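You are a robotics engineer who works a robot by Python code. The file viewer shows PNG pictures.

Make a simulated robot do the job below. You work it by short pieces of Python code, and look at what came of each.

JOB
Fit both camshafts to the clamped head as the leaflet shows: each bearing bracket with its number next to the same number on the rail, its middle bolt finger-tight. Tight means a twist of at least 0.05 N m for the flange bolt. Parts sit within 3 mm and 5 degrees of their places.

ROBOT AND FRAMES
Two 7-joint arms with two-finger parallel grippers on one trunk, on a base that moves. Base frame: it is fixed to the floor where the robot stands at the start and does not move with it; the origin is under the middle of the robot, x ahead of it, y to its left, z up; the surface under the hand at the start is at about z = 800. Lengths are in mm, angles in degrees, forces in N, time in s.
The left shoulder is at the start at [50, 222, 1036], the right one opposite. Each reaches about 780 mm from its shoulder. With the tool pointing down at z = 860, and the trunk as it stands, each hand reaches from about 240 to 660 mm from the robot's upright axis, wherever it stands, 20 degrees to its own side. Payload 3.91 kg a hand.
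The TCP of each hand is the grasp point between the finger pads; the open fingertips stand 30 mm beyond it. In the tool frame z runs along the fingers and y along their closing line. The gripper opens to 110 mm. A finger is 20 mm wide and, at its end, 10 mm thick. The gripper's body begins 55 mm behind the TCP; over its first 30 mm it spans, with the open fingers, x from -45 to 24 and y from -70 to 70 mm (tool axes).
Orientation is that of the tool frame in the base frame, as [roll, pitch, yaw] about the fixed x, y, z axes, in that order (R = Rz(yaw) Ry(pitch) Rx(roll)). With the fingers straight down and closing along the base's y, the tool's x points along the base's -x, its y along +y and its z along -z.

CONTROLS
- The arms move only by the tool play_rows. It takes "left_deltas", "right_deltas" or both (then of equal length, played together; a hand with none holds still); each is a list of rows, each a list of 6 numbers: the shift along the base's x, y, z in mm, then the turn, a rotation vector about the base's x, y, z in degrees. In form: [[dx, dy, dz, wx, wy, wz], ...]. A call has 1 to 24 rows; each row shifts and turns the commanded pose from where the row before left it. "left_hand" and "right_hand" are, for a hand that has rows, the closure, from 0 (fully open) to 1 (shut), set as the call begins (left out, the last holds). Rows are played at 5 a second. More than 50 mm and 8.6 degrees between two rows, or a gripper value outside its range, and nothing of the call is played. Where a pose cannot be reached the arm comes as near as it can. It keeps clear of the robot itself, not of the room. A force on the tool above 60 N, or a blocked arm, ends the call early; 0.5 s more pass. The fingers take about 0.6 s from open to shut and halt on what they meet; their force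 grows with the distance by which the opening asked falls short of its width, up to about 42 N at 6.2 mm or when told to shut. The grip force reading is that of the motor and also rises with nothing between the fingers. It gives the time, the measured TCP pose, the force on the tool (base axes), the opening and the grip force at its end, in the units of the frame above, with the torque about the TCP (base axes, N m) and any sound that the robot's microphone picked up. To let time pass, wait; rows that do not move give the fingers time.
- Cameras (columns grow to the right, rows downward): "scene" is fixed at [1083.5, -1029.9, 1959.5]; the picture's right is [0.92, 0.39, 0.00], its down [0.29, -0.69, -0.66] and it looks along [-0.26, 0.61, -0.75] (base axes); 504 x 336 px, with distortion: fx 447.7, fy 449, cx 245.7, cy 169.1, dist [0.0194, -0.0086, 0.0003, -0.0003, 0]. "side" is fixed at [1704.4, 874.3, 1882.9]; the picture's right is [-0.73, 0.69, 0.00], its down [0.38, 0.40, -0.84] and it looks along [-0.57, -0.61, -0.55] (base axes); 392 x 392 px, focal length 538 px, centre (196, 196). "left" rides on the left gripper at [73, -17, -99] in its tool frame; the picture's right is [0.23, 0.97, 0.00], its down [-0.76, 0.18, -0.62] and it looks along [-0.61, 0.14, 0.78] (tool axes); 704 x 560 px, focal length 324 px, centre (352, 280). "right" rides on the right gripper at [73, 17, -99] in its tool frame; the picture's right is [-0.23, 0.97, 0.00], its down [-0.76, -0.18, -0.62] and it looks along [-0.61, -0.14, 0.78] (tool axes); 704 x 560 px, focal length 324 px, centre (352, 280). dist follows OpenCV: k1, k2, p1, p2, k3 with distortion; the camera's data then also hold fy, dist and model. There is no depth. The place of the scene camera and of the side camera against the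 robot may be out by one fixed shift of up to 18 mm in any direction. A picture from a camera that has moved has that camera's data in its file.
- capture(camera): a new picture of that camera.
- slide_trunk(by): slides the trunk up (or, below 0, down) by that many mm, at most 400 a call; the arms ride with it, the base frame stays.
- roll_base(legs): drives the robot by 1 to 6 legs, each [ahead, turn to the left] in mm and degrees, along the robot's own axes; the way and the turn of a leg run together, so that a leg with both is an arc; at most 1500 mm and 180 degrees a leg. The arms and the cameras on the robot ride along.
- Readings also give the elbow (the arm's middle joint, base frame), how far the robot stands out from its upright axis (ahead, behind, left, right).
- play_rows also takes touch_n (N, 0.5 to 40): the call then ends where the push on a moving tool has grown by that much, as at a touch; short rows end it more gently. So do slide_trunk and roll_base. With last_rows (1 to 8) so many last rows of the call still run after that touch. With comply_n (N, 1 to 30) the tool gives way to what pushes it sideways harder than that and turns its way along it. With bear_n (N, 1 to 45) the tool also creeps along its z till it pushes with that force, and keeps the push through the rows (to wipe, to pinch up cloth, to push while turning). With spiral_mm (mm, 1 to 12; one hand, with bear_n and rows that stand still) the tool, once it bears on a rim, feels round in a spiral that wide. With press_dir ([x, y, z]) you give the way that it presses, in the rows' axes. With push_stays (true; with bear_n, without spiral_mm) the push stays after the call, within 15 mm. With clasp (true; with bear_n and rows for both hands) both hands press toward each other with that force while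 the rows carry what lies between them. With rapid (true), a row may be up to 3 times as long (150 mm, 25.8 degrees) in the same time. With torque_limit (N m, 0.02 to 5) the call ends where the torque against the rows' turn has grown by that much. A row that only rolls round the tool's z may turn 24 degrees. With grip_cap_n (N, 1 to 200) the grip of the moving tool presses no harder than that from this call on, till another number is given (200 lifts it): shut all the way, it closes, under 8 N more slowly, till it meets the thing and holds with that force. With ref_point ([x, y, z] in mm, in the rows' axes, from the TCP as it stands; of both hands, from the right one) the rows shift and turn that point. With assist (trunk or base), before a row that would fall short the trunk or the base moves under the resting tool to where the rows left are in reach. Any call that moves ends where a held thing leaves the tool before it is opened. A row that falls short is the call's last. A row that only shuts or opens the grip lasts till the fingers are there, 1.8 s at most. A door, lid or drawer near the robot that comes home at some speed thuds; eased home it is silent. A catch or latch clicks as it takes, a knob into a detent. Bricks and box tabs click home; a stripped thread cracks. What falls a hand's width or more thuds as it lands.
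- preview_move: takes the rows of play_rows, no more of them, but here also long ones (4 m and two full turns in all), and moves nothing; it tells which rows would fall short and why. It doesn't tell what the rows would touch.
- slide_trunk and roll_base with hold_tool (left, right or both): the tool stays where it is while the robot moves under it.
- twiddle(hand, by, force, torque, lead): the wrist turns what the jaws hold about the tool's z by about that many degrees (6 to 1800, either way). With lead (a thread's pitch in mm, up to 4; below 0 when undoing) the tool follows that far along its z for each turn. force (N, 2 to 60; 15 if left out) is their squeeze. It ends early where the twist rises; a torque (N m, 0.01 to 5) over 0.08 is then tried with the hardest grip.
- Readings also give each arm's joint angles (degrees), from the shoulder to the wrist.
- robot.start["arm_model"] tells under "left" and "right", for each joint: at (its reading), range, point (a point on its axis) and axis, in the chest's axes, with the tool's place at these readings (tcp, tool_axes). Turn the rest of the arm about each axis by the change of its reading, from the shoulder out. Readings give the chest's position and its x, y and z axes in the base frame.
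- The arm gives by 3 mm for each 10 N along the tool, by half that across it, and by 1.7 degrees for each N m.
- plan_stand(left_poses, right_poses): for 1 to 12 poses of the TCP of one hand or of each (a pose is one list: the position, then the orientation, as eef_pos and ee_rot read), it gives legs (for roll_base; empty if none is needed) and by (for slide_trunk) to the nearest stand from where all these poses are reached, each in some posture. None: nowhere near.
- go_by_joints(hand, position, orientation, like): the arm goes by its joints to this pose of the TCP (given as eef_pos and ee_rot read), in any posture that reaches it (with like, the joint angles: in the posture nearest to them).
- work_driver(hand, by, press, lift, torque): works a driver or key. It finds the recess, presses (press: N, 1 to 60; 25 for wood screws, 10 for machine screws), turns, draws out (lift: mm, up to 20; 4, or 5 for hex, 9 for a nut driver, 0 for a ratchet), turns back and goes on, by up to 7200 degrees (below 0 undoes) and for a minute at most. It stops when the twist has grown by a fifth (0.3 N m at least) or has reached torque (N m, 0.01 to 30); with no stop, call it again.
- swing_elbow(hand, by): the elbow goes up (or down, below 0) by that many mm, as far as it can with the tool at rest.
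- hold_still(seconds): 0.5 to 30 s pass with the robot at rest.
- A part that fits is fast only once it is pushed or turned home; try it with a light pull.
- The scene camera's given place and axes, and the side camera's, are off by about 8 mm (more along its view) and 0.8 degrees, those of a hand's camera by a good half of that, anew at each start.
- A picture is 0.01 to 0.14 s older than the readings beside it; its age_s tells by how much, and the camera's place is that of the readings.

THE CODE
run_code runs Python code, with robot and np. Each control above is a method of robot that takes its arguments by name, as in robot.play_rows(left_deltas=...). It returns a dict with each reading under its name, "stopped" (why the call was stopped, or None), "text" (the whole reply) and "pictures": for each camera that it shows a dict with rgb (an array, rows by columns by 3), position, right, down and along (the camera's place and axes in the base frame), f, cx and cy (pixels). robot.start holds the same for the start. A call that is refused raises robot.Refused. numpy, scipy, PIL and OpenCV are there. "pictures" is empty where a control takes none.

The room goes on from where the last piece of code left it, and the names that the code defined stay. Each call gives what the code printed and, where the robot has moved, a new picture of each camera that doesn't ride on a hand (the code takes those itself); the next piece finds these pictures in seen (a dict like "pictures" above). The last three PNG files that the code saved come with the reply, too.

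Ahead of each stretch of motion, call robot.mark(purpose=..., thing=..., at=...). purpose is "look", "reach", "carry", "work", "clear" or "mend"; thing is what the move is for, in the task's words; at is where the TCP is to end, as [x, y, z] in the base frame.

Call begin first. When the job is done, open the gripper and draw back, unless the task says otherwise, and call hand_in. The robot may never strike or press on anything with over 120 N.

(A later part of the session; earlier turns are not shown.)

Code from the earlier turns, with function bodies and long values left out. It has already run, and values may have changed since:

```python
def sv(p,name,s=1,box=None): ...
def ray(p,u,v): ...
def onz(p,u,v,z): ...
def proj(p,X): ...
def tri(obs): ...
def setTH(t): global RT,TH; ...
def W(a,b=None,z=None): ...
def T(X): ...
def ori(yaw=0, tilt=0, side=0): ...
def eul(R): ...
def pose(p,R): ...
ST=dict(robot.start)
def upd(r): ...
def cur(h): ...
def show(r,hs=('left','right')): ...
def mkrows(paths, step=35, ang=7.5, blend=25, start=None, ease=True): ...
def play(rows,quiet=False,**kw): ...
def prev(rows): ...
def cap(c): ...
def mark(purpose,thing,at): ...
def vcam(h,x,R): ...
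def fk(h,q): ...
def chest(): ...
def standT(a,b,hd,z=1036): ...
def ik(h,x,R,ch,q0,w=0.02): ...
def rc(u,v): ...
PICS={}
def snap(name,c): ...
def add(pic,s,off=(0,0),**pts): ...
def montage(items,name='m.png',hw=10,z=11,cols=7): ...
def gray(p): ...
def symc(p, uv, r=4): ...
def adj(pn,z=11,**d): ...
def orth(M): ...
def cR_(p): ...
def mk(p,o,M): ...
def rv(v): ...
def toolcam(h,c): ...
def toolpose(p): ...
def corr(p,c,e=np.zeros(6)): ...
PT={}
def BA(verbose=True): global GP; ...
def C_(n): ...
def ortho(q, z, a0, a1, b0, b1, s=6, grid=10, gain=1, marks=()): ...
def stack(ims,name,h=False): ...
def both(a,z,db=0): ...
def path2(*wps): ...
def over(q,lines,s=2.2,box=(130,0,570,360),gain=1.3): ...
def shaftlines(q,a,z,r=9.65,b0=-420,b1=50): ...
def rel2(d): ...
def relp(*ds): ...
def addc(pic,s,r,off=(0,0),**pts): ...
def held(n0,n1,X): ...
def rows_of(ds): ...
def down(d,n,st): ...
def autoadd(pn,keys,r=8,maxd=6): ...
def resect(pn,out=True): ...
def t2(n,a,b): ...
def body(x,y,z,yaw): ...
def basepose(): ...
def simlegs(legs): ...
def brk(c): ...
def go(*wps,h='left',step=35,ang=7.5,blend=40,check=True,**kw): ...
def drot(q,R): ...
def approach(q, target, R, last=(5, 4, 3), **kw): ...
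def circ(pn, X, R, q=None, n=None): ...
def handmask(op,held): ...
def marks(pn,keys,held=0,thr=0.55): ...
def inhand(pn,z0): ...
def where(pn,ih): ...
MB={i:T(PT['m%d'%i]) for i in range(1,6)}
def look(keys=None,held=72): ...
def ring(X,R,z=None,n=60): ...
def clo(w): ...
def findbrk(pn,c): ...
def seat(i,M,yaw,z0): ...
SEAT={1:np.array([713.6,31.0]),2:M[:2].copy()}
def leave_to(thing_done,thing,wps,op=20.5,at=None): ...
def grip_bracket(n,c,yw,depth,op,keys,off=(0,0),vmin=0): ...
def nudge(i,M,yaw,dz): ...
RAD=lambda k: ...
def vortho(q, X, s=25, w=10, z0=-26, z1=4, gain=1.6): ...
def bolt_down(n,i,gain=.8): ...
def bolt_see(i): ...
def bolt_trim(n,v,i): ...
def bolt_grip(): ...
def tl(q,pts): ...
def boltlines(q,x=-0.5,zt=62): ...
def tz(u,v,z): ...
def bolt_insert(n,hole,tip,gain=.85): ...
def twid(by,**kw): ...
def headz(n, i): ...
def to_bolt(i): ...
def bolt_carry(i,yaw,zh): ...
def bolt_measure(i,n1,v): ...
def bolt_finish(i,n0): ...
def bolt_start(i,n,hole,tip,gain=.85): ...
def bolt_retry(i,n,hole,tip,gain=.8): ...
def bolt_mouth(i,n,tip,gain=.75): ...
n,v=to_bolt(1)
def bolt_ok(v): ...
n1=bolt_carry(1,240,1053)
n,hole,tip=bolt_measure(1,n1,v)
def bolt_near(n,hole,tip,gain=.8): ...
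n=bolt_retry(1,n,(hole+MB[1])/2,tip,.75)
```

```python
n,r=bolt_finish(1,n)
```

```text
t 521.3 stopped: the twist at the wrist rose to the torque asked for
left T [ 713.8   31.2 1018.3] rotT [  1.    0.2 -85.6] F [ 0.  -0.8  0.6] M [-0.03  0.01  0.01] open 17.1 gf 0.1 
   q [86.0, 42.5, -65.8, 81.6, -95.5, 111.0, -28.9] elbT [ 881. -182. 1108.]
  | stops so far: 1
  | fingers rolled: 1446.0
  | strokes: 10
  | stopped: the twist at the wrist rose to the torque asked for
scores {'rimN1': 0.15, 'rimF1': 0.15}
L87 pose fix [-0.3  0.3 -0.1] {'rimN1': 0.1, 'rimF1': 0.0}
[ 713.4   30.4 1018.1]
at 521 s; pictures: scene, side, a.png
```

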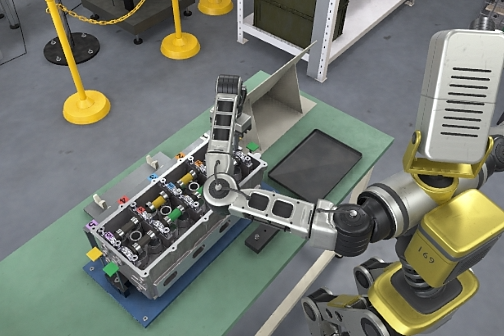

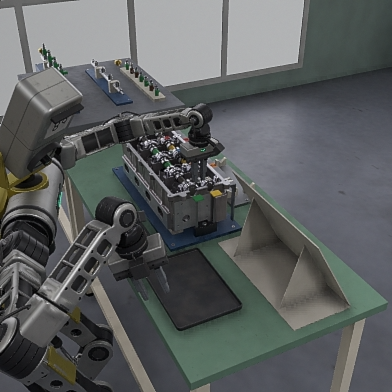

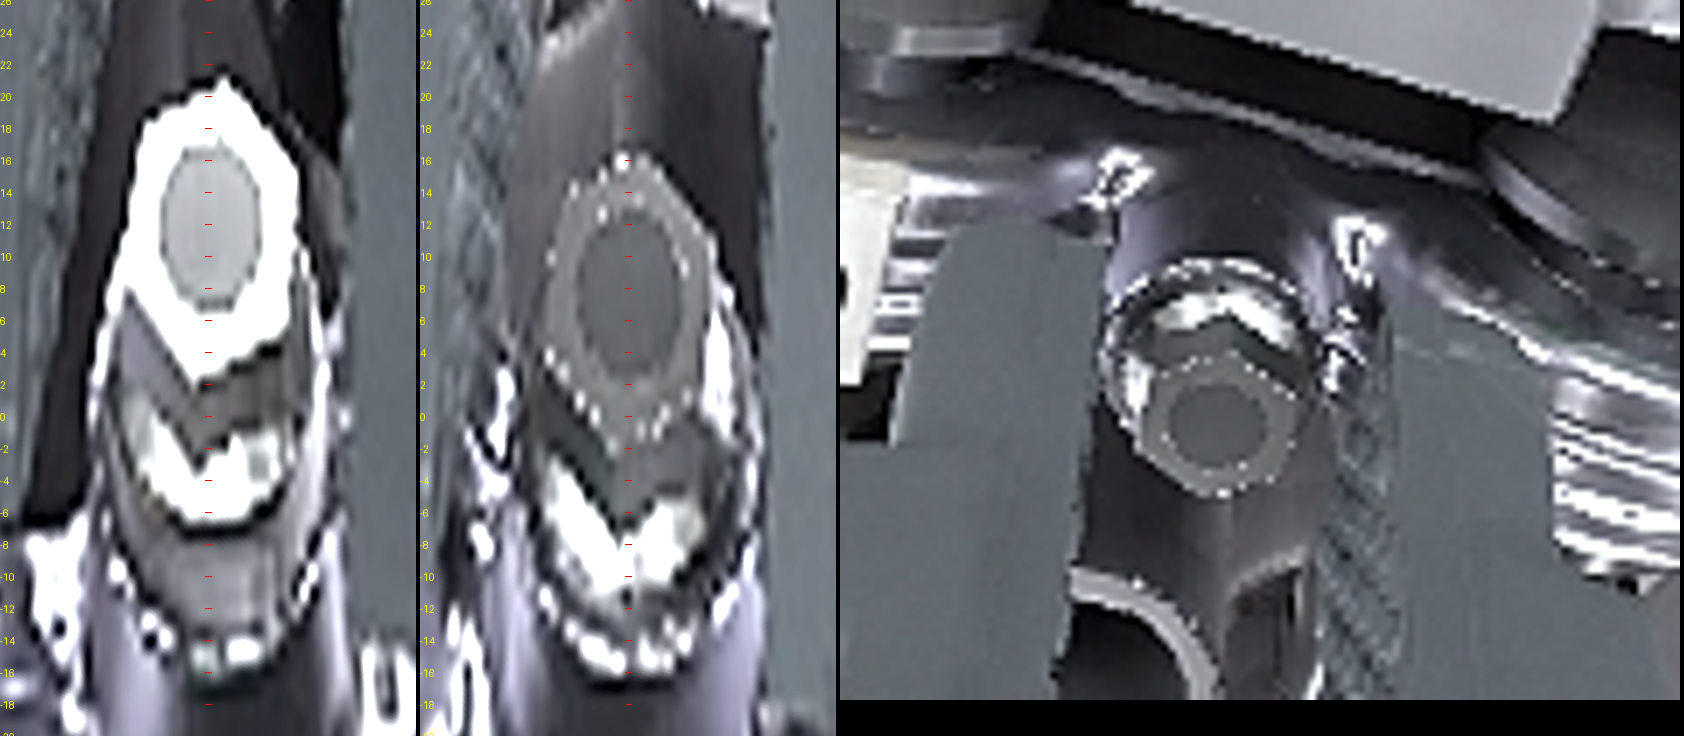

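```python
n,v=to_bolt(5);assert bolt_ok(v)
n1=bolt_grip();assert 8<ST['left_opening']<10
S5=SEAT[5].copy();SEAT[5]=S5-T(ori(305)@np.array([v[0],v[1]*.7,0]))[:2]
try: n1=bolt_carry(5,305,1052)
finally: SEAT[5]=S5
n,hole,tip=bolt_measure(5,n1,v);print(tip)
```

```text
preview: every row is in reach
t 524.9 stopped: None
left T [907.8 -85.3 883.7] rotT [  -0.3   -0.2 -179.9] F [ 0.5 -0.4  0.7] M [-0.   -0.02 -0.01] open 21.2 gf 0.1 
   q [73.9, 85.6, -83.9, 136.4, -98.2, 83.7, -109.6] elbT [1022. -349. 1105.]
  | left joints allow a turn about the tool's z of: [60.0, -280.0]
  | stops so far: 1
scores {'k5': 0.31, 'plateFL': 0.41}
L88 pose fix [-0.6 -0.1  0.5] {'k5': 0.6, 'plateFL': 0.5}
delta [  1.3   1.3 -17.3] [-0.3 -0.2 -0.1]
scores {'k5': 0.39, 'plateFL': 0.47}
L89 pose fix [ 0.2 -1.2  0.5] {'k5': 0.6, 'plateFL': 0.6}
head top in tool [-0.8 -0.1 25.2]
t 526.7 stopped: None
left T [908.8 -82.3 866.1] rotT [   0.1    0.3 -179.8] F [-0.1  0.2  0. ] M [ 0.    0.02 -0.01] open 8.7 gf 41.9 
   q [71.4, 84.5, -85.6, 136.0, -101.2, 81.8, -108.5] elbT [1015. -346. 1104.]
  | left joints allow a turn about the tool's z of: [60.0, -280.0]
  | stops so far: 1
preview: every row is in reach
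t 533.5 stopped: None
left T [ 712.4 -395.8 1051.4] rotT [ -0.1  -0.3 -55.6] F [ 0.2 -0.   0.1] M [ 0.01  0.   -0.01] open 8.7 gf 41.9 
   q [132.8, 71.5, -127.3, 43.9, -84.4, 101.7, -67.9] elbT [ 983. -315. 1182.]
  | left joints allow a turn about the tool's z of: [100.0, -240.0]
  | stops so far: 1
scores {'t4': 0.31, 'rimN5': 0.15, 'rimF4': 0.21, 'rimF5': 0.14, 'plateNR': 0.99}
L92 pose fix [ 0.   0.1 -0.1] {'t4': 0.3, 'rimN5': 0.1, 'rimF4': 0.1, 'rimF5': 0.1}
ends [array([ 650.5, -395.3,  983.2]), array([ 776.6, -395.2,  983.2])] [np.float64(0.34), np.float64(0.3)] hole [ 713.5 -395.3  983.2] thread [ 714.5 -395.4  961.1] hole in tool [ 0.2  1.7 67.6]
shank y -3.20000000000001 2.7999999999999687
[np.float64(-0.7605549780357144), np.float64(-0.23000000000002369), np.float64(62.53168340152045)]
at 534 s; pictures: scene, side, a.png
```

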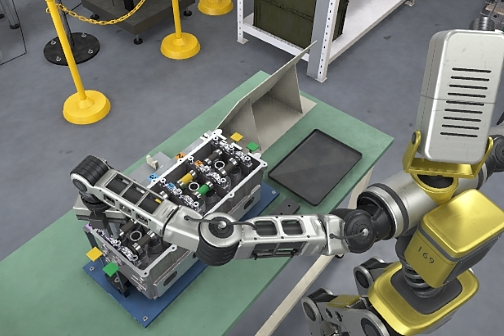

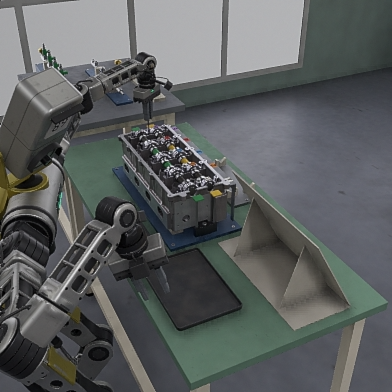

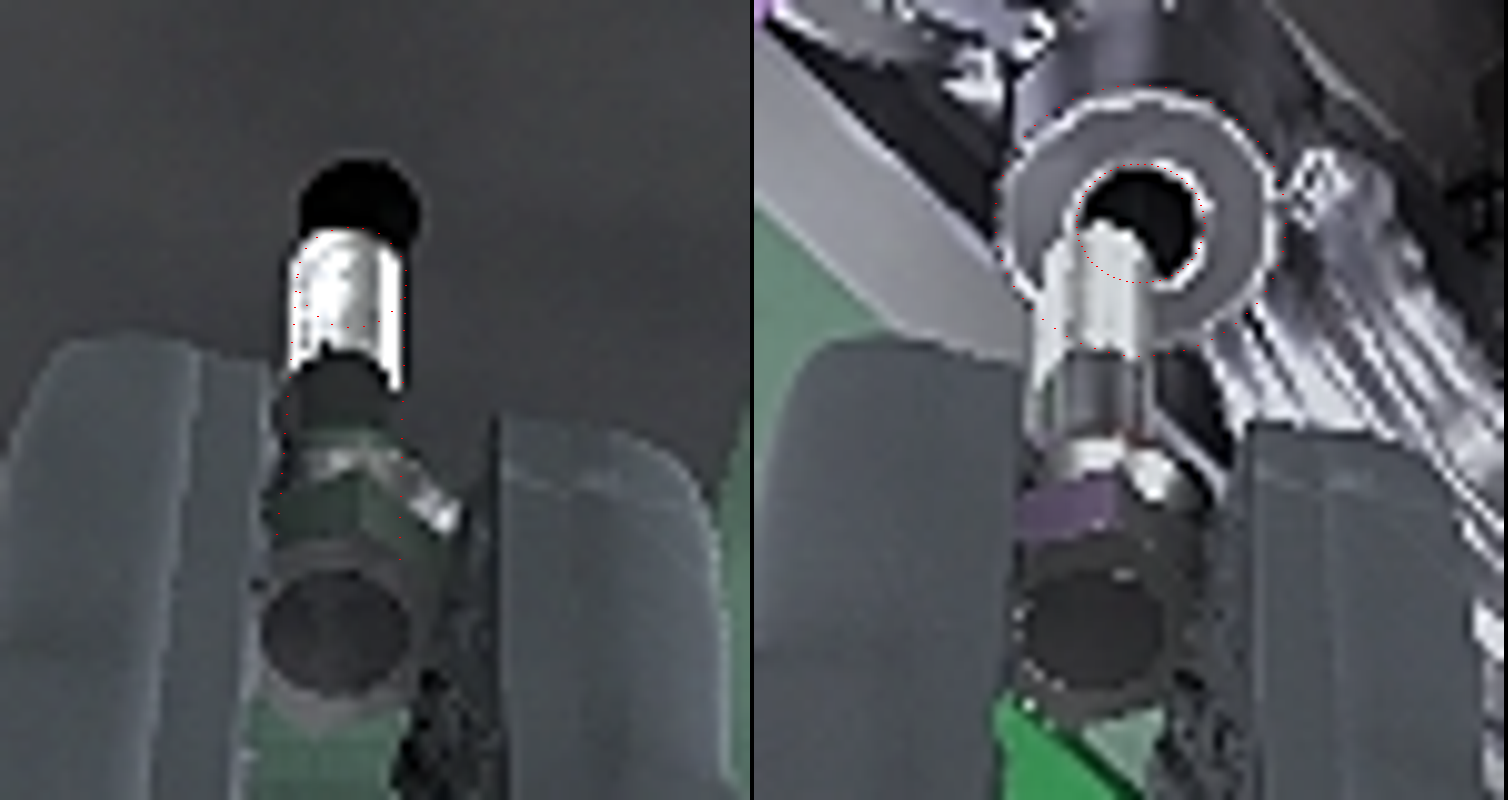

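```python
MB[5]=T(PT['m5'])
n=bolt_start(5,n,hole,tip,.7)
```

```text
tip [ 712.5 -397.1  988.3] shift [0.9 1.1]
t 536.2 stopped: stopped in row 10 (left hand): the force on the tool changed by as much as was asked; the commanded pose now lies on the row's line, as far along as the tool got
left T [ 712.9 -394.8 1022.1] rotT [ -0.1  -0.3 -55.6] F [ 0.2 -1.   0.6] M [-0.09  0.01  0.03] open 8.7 gf 41.5 
   q [130.6, 74.7, -127.0, 48.4, -84.6, 98.5, -65.8] elbT [ 988. -325. 1167.]
  | left joints allow a turn about the tool's z of: [100.0, -230.0]
  | stops so far: 1
  | stopped in row 10 (left hand): the force on the tool changed by as much as was asked; the commanded pose now lies on the row's line, as far along as the tool got
scores {'t4': 0.33, 'rimN5': 0.17, 'rimF4': 0.21, 'rimF5': 0.18, 'plateNR': 0.89}
L93 pose fix [0.  0.1 0.1] {'t4': 0.3, 'rimN5': 0.2, 'rimF4': 0.1, 'rimF5': 0.2}
tip now [ 713.8 -396.1  959.3]
t 551.3 stopped: None
left T [ 713.6 -396.1 1021.4] rotT [  0.2  -0.2 -55.3] F [-0.4  0.7 -0.1] M [-0.02  0.03 -0.02] open 16.9 gf 0.0 
   q [100.2, 76.4, -80.2, 47.9, -101.8, 106.3, -66.3] elbT [ 980. -323. 1135.]
  | stops so far: 1
  | fingers rolled: 360.0
  | strokes: 3
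scores {'t4': 0.33, 'rimN5': 0.18, 'rimF4': 0.2, 'rimF5': 0.18, 'plateNR': 0.88}
L94 pose fix [ 0.2  0.1 -0.5] {'t4': 0.3, 'rimN5': 0.1, 'rimF4': 0.2, 'rimF5': 0.2}
[ 713.6 -395.8 1021. ]
at 551 s; pictures: scene, side, a.png
```

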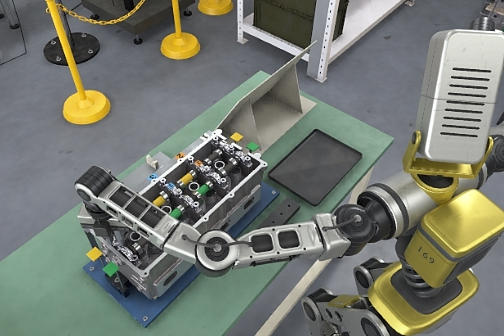

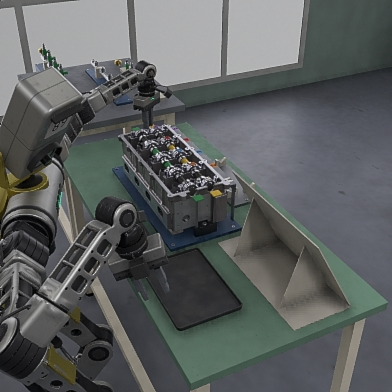

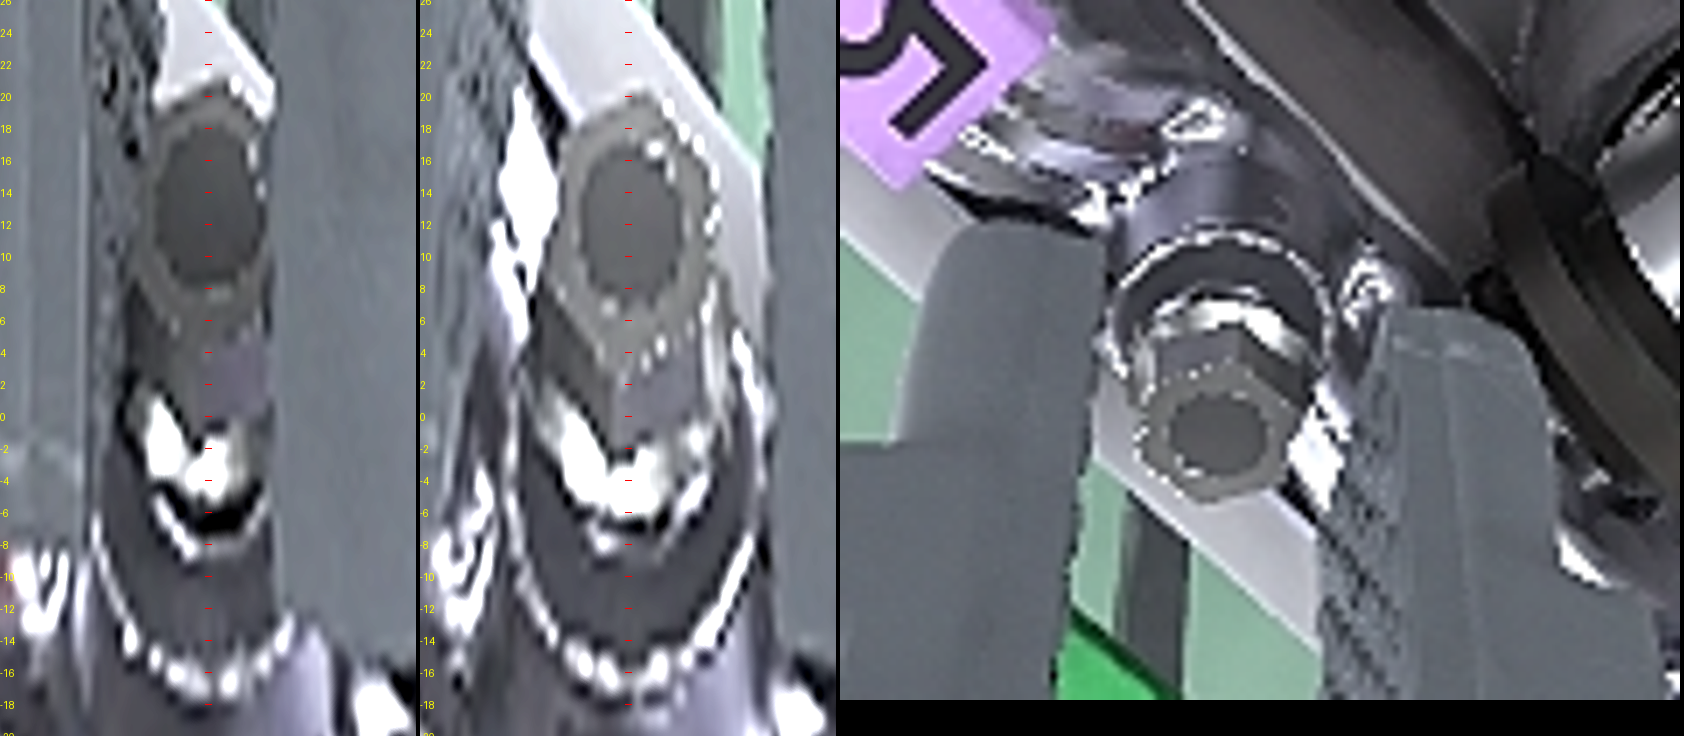

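```python
n,r=bolt_finish(5,n)
```

```text
t 612.8 stopped: the twist at the wrist rose to the torque asked for
left T [ 714.8 -396.  1018.1] rotT [ 0.  -0.3 43.6] F [ 0.2  0.1 -0.1] M [-0.01  0.01 -0.03] open 16.9 gf 0.0 
   q [77.1, 73.6, -43.4, 48.1, -116.9, 112.3, 30.4] elbT [ 972. -317. 1106.]
  | stops so far: 1
  | fingers rolled: 1458.0
  | strokes: 11
  | stopped: the twist at the wrist rose to the torque asked for
scores {'rimN2': 0.32, 'rimN3': 0.26, 'rimN4': 0.28, 'rimN5': 0.14, 'rimF5': 0.31, 'plateNL': 0.96}
L95 pose fix [-0.5 -0.2 -0.5] {'rimN2': 0.0, 'rimN3': 0.2, 'rimN4': 0.2, 'rimN5': 0.3, 'rimF5': 0.4}
[ 713.9 -396.1 1017.7]
at 613 s; pictures: scene, side, a.png
```

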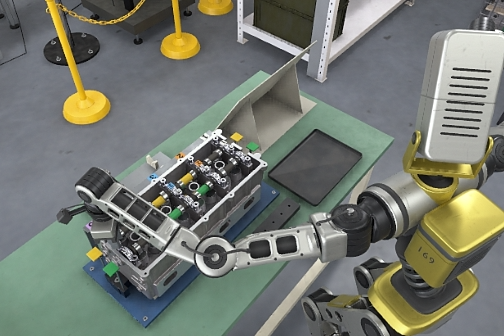

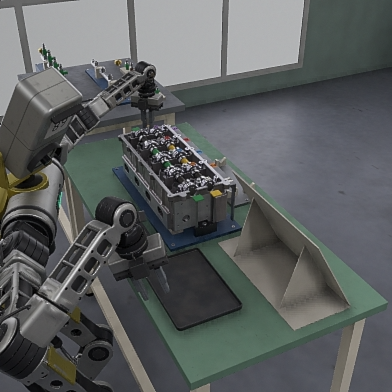

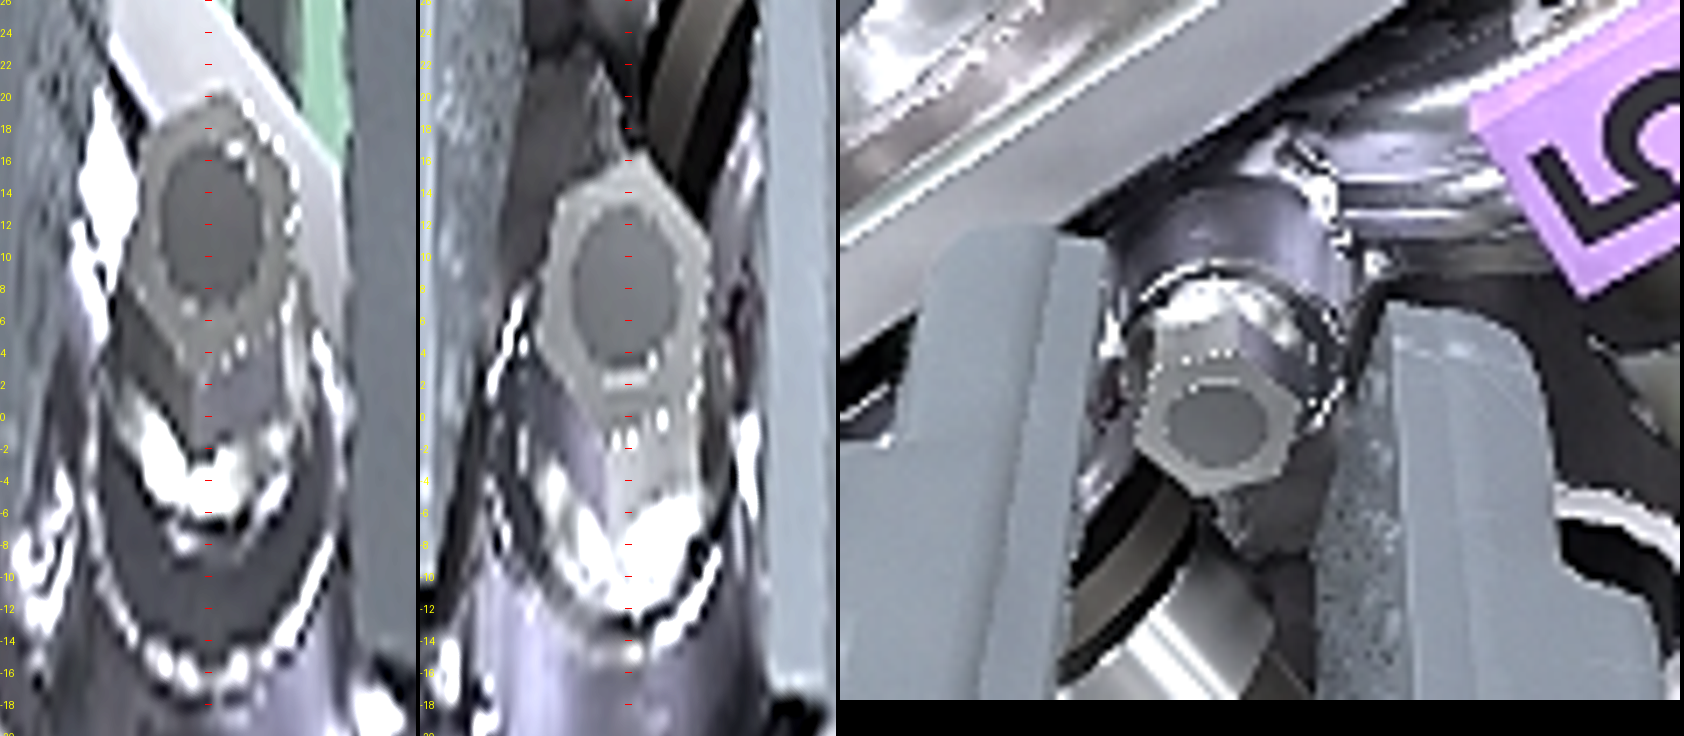

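```python
for i,pn in((1,'L87'),(2,'L64'),(3,'L56'),(4,'L76'),(5,'L95')):
    q=C_(pn);out=[]
    for d in(-63.05,63.05):
        c_,s_=circ(pn,W(MB[i][0]+d,MB[i][1],983.2),8.0,q);out.append(((T(onz(q,*c_,983.2))[:2]-[MB[i][0]+d,MB[i][1]]).round(1).tolist(),round(float(s_),2)))
    print('bracket',i,'end offsets',out)
p,R=cur('left');p=T(p);xe=W(900,-120,1095)
mark('clear','flange bolt',xe)
r=go((W(p[0]+3,p[1]+3,1055),R),(W(760,-330,1092),ori(38)),(xe,ori(0)),left_hand=0.3)
snap('Lend','left');snap('Send','scene');snap('Dend','side')
stack([stack([ortho(C_(k),961.2,640,790,b0,b0+130,3.4,gain=1.1,marks=[(682.7,b0+65),(745.7,b0+65)]) for k,b0 in(('L64',-80),('L56',-190),('L76',-295),('L94',-400))],None,True),ortho(C_('R0'),843.5,425,555,-420,60,3.7,gain=1.1)],'a.png')
sv(PICS['Send'],'b.png',5,(50,30,400,336));sv(PICS['Dend'],'c.png',5,(90,100,360,350))
```

```text
bracket 1 end offsets [([-0.3, 0.6], 0.16), ([-0.6, -0.1], 0.36)]
bracket 2 end offsets [([0.2, 0.3], 0.16), ([-0.2, -0.0], 0.31)]
bracket 3 end offsets [([0.4, -0.4], 0.41), ([2.8, -3.8], 0.94)]
bracket 4 end offsets [([-0.3, -0.2], 0.41), ([-2.0, -0.0], 0.96)]
bracket 5 end offsets [([-0.8, 0.5], 0.33), ([-1.0, 0.5], 0.3)]
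preview: left hand would fall short: row 7, 8, 9, 10, 11, 12 (row 7: joint 1, 3, 6 at its end (1 is at the shoulder); short by 28.0 mm and 4.0 degrees; another posture of the arm reaches the last pose; with assist the robot looks for a place from which the rows are in reach)
Traceback (most recent call last):
  File "code87", line 9, in <module>
    r=go((W(p[0]+3,p[1]+3,1055),R),(W(760,-330,1092),ori(38)),(xe,ori(0)),left_hand=0.3)
  File "code39", line 6, in go
    if 'every row' not in pv['text']: raise RuntimeError('short')
                                      ^^^^^^^^^^^^^^^^^^^^^^^^^^^
RuntimeError: short
at 613 s; pictures: scene, side
```

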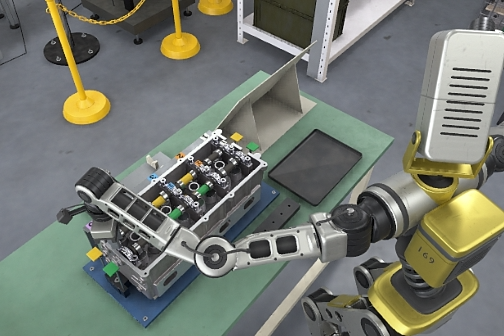

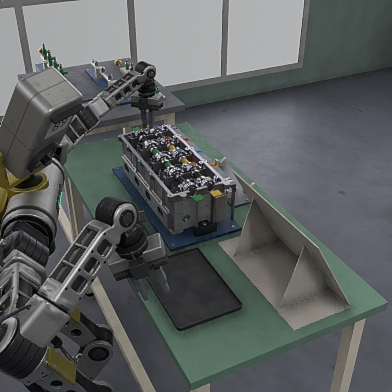

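```python
xe=W(880,-20,1120)
mark('clear','flange bolt',xe)
r=go((W(p[0]+3,p[1]+3,1048),R),(W(765,-290,1085),ori(38,-12)),(xe,ori(0,-25)),left_hand=0.3)
snap('Lend','left');snap('Send','scene');snap('Dend','side')
stack([stack([ortho(C_(k),961.2,640,790,b0,b0+130,3.4,gain=1.1,marks=[(682.7,b0+65),(745.7,b0+65)]) for k,b0 in(('L64',-80),('L56',-190),('L76',-295),('L94',-400))],None,True),ortho(C_('R0'),843.5,425,555,-420,60,3.7,gain=1.1)],'a.png')
sv(PICS['Send'],'b.png',5,(50,30,400,336));sv(PICS['Dend'],'c.png',5,(90,100,360,350))
```

```text
preview: every row is in reach
t 616.2 stopped: None
left T [ 880.7  -19.2 1118.5] rotT [-0.2 25.2  0.5] F [-0.1  0.5  0.2] M [ 0.02 -0.    0.01] open 77.4 gf 0.1 
   q [109.3, 63.2, -66.6, 132.9, -81.0, 113.3, 87.7] elbT [ 941. -278. 1173.]
  | left joints allow a turn about the tool's z of: [260.0, -80.0]
  | stops so far: 1
at 616 s; pictures: scene, side, a.png, b.png, c.png
```

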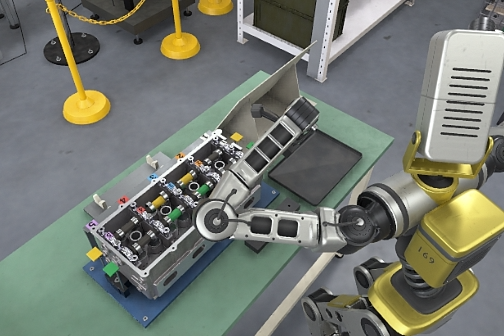

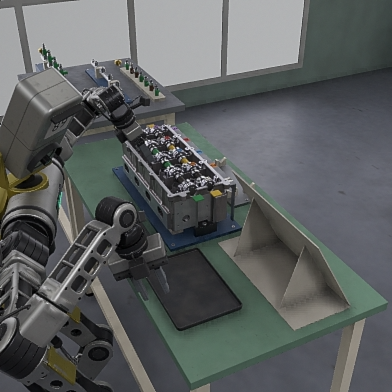

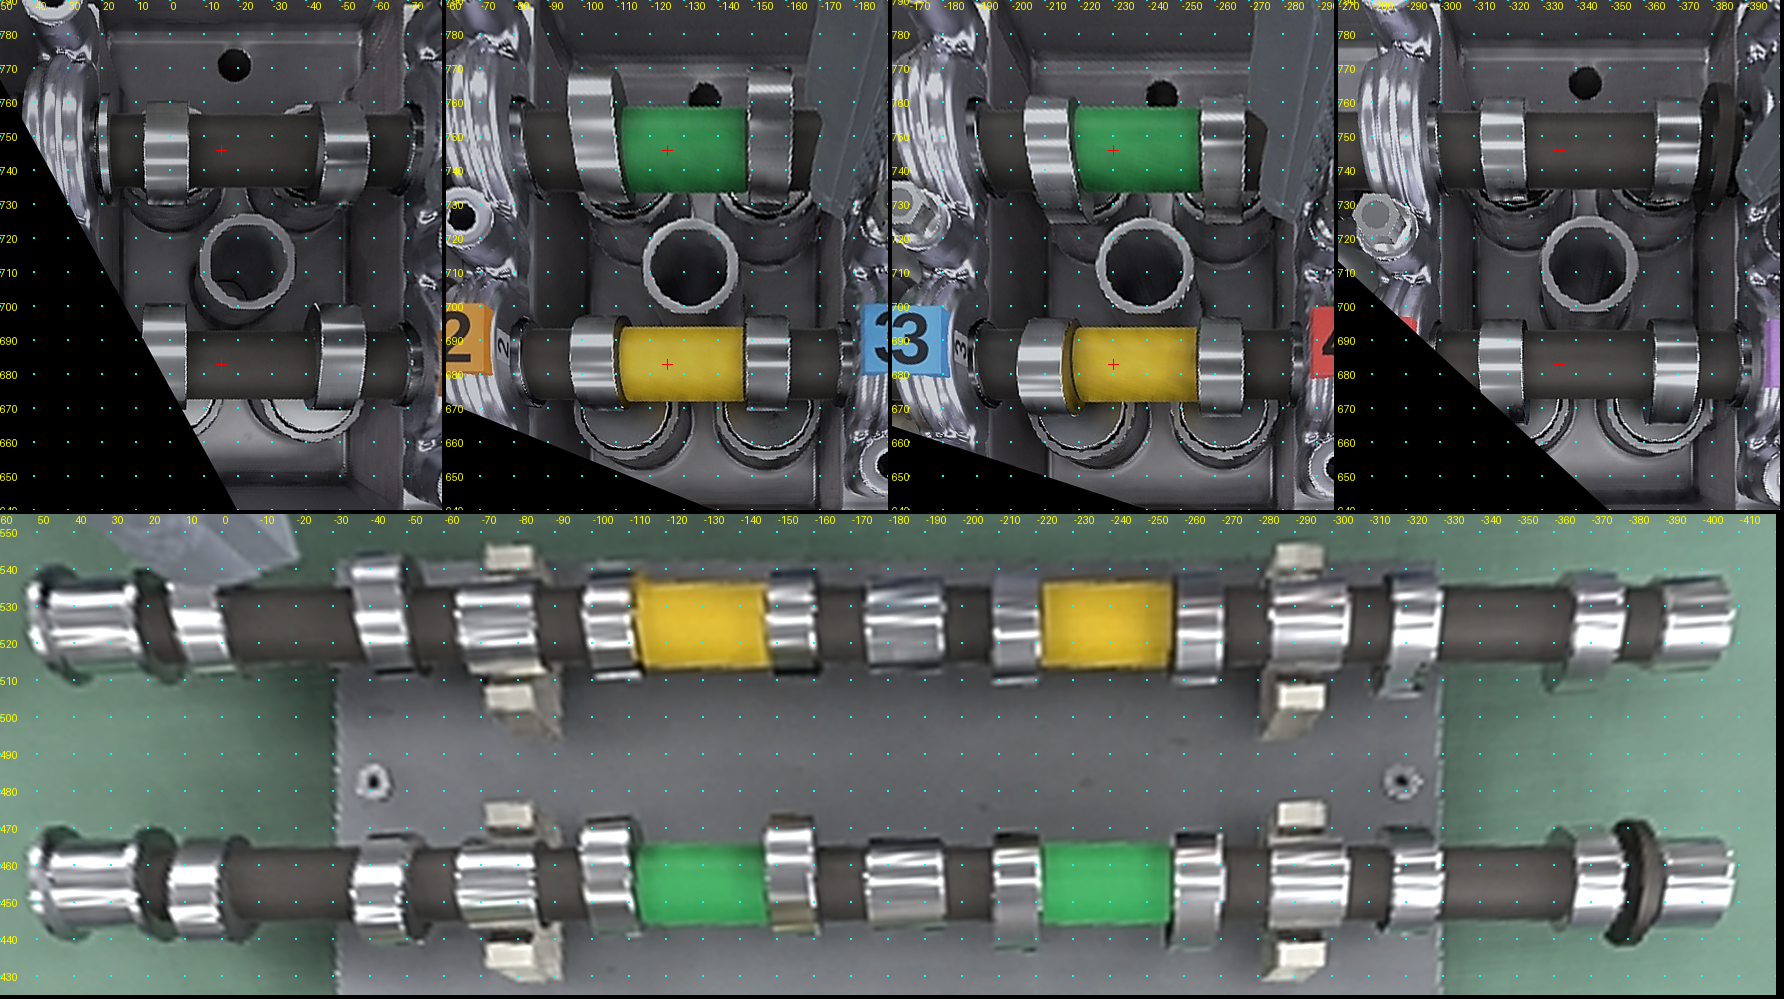

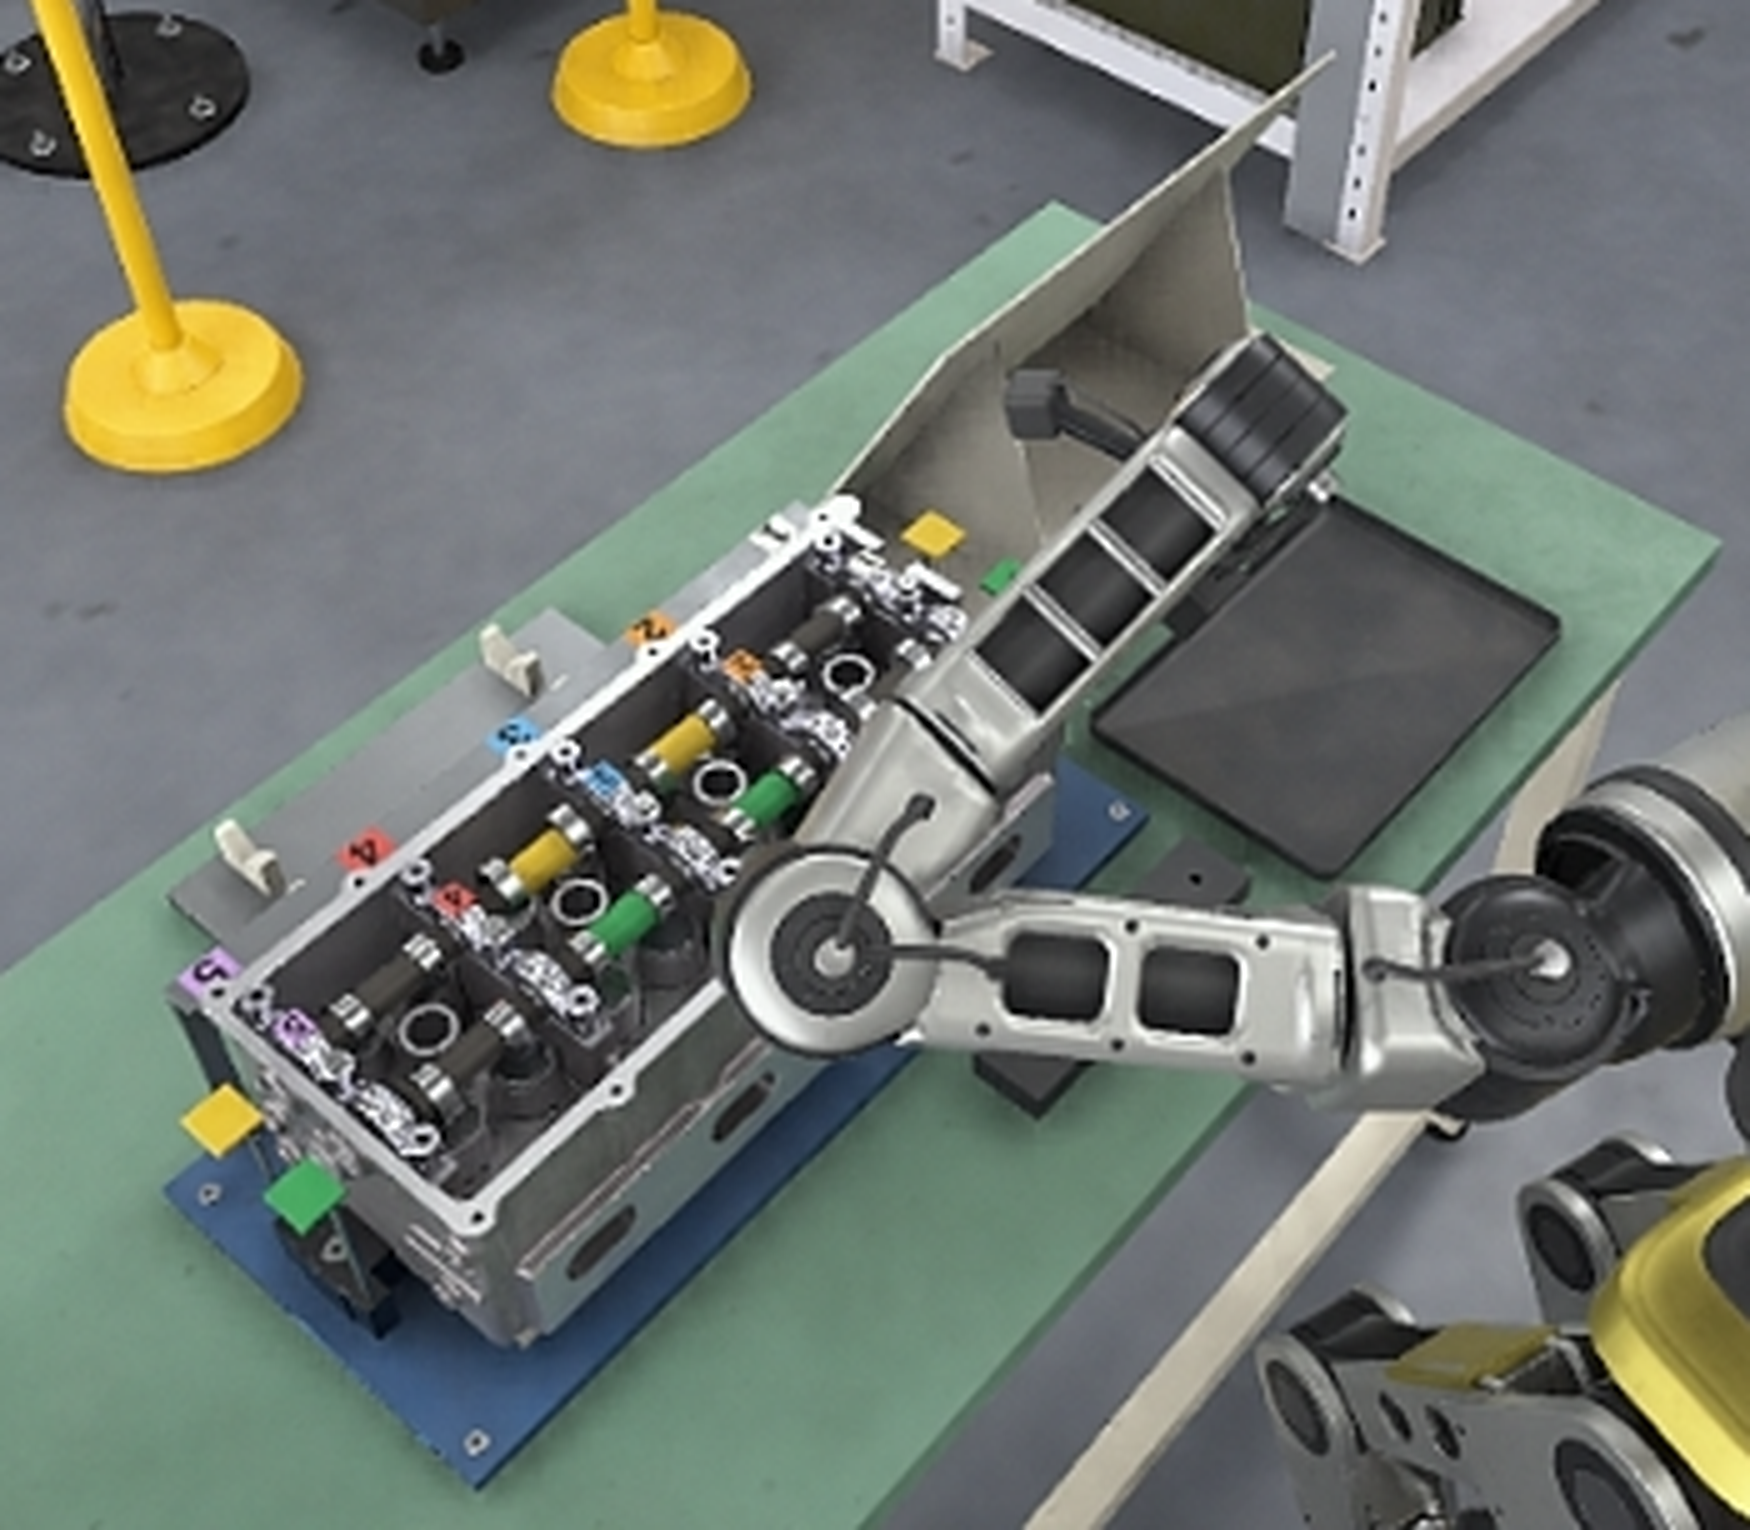

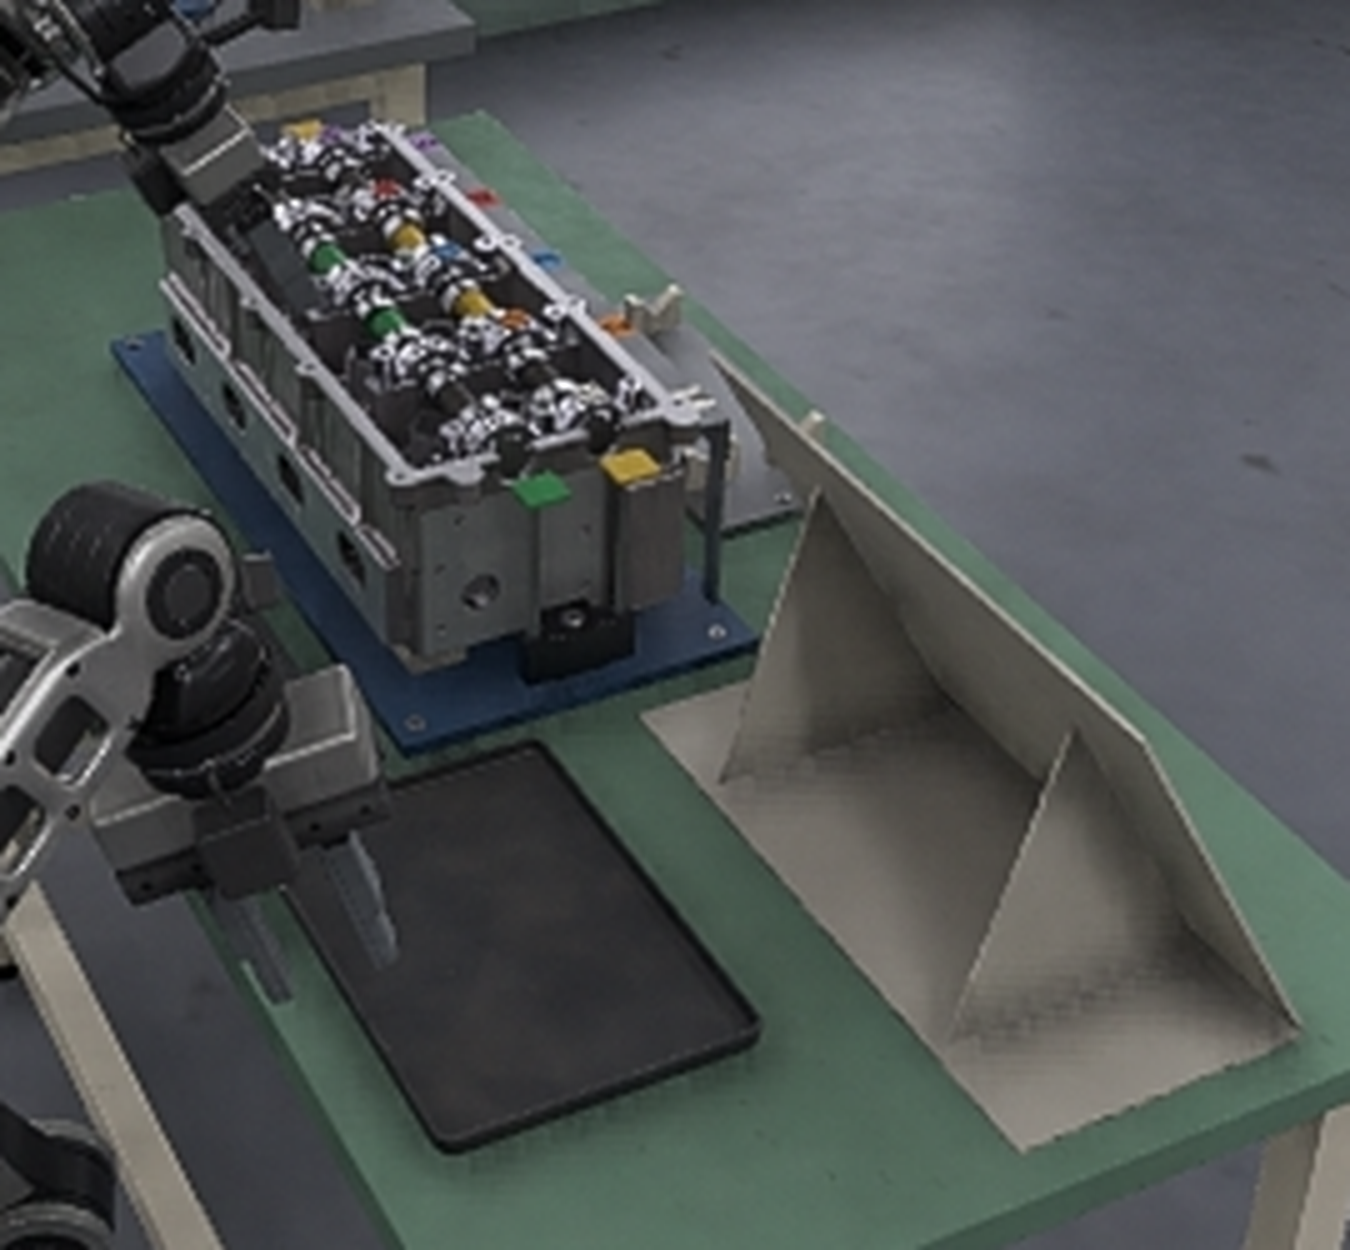

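Request:
hand_in()

```text
Handed in.
```

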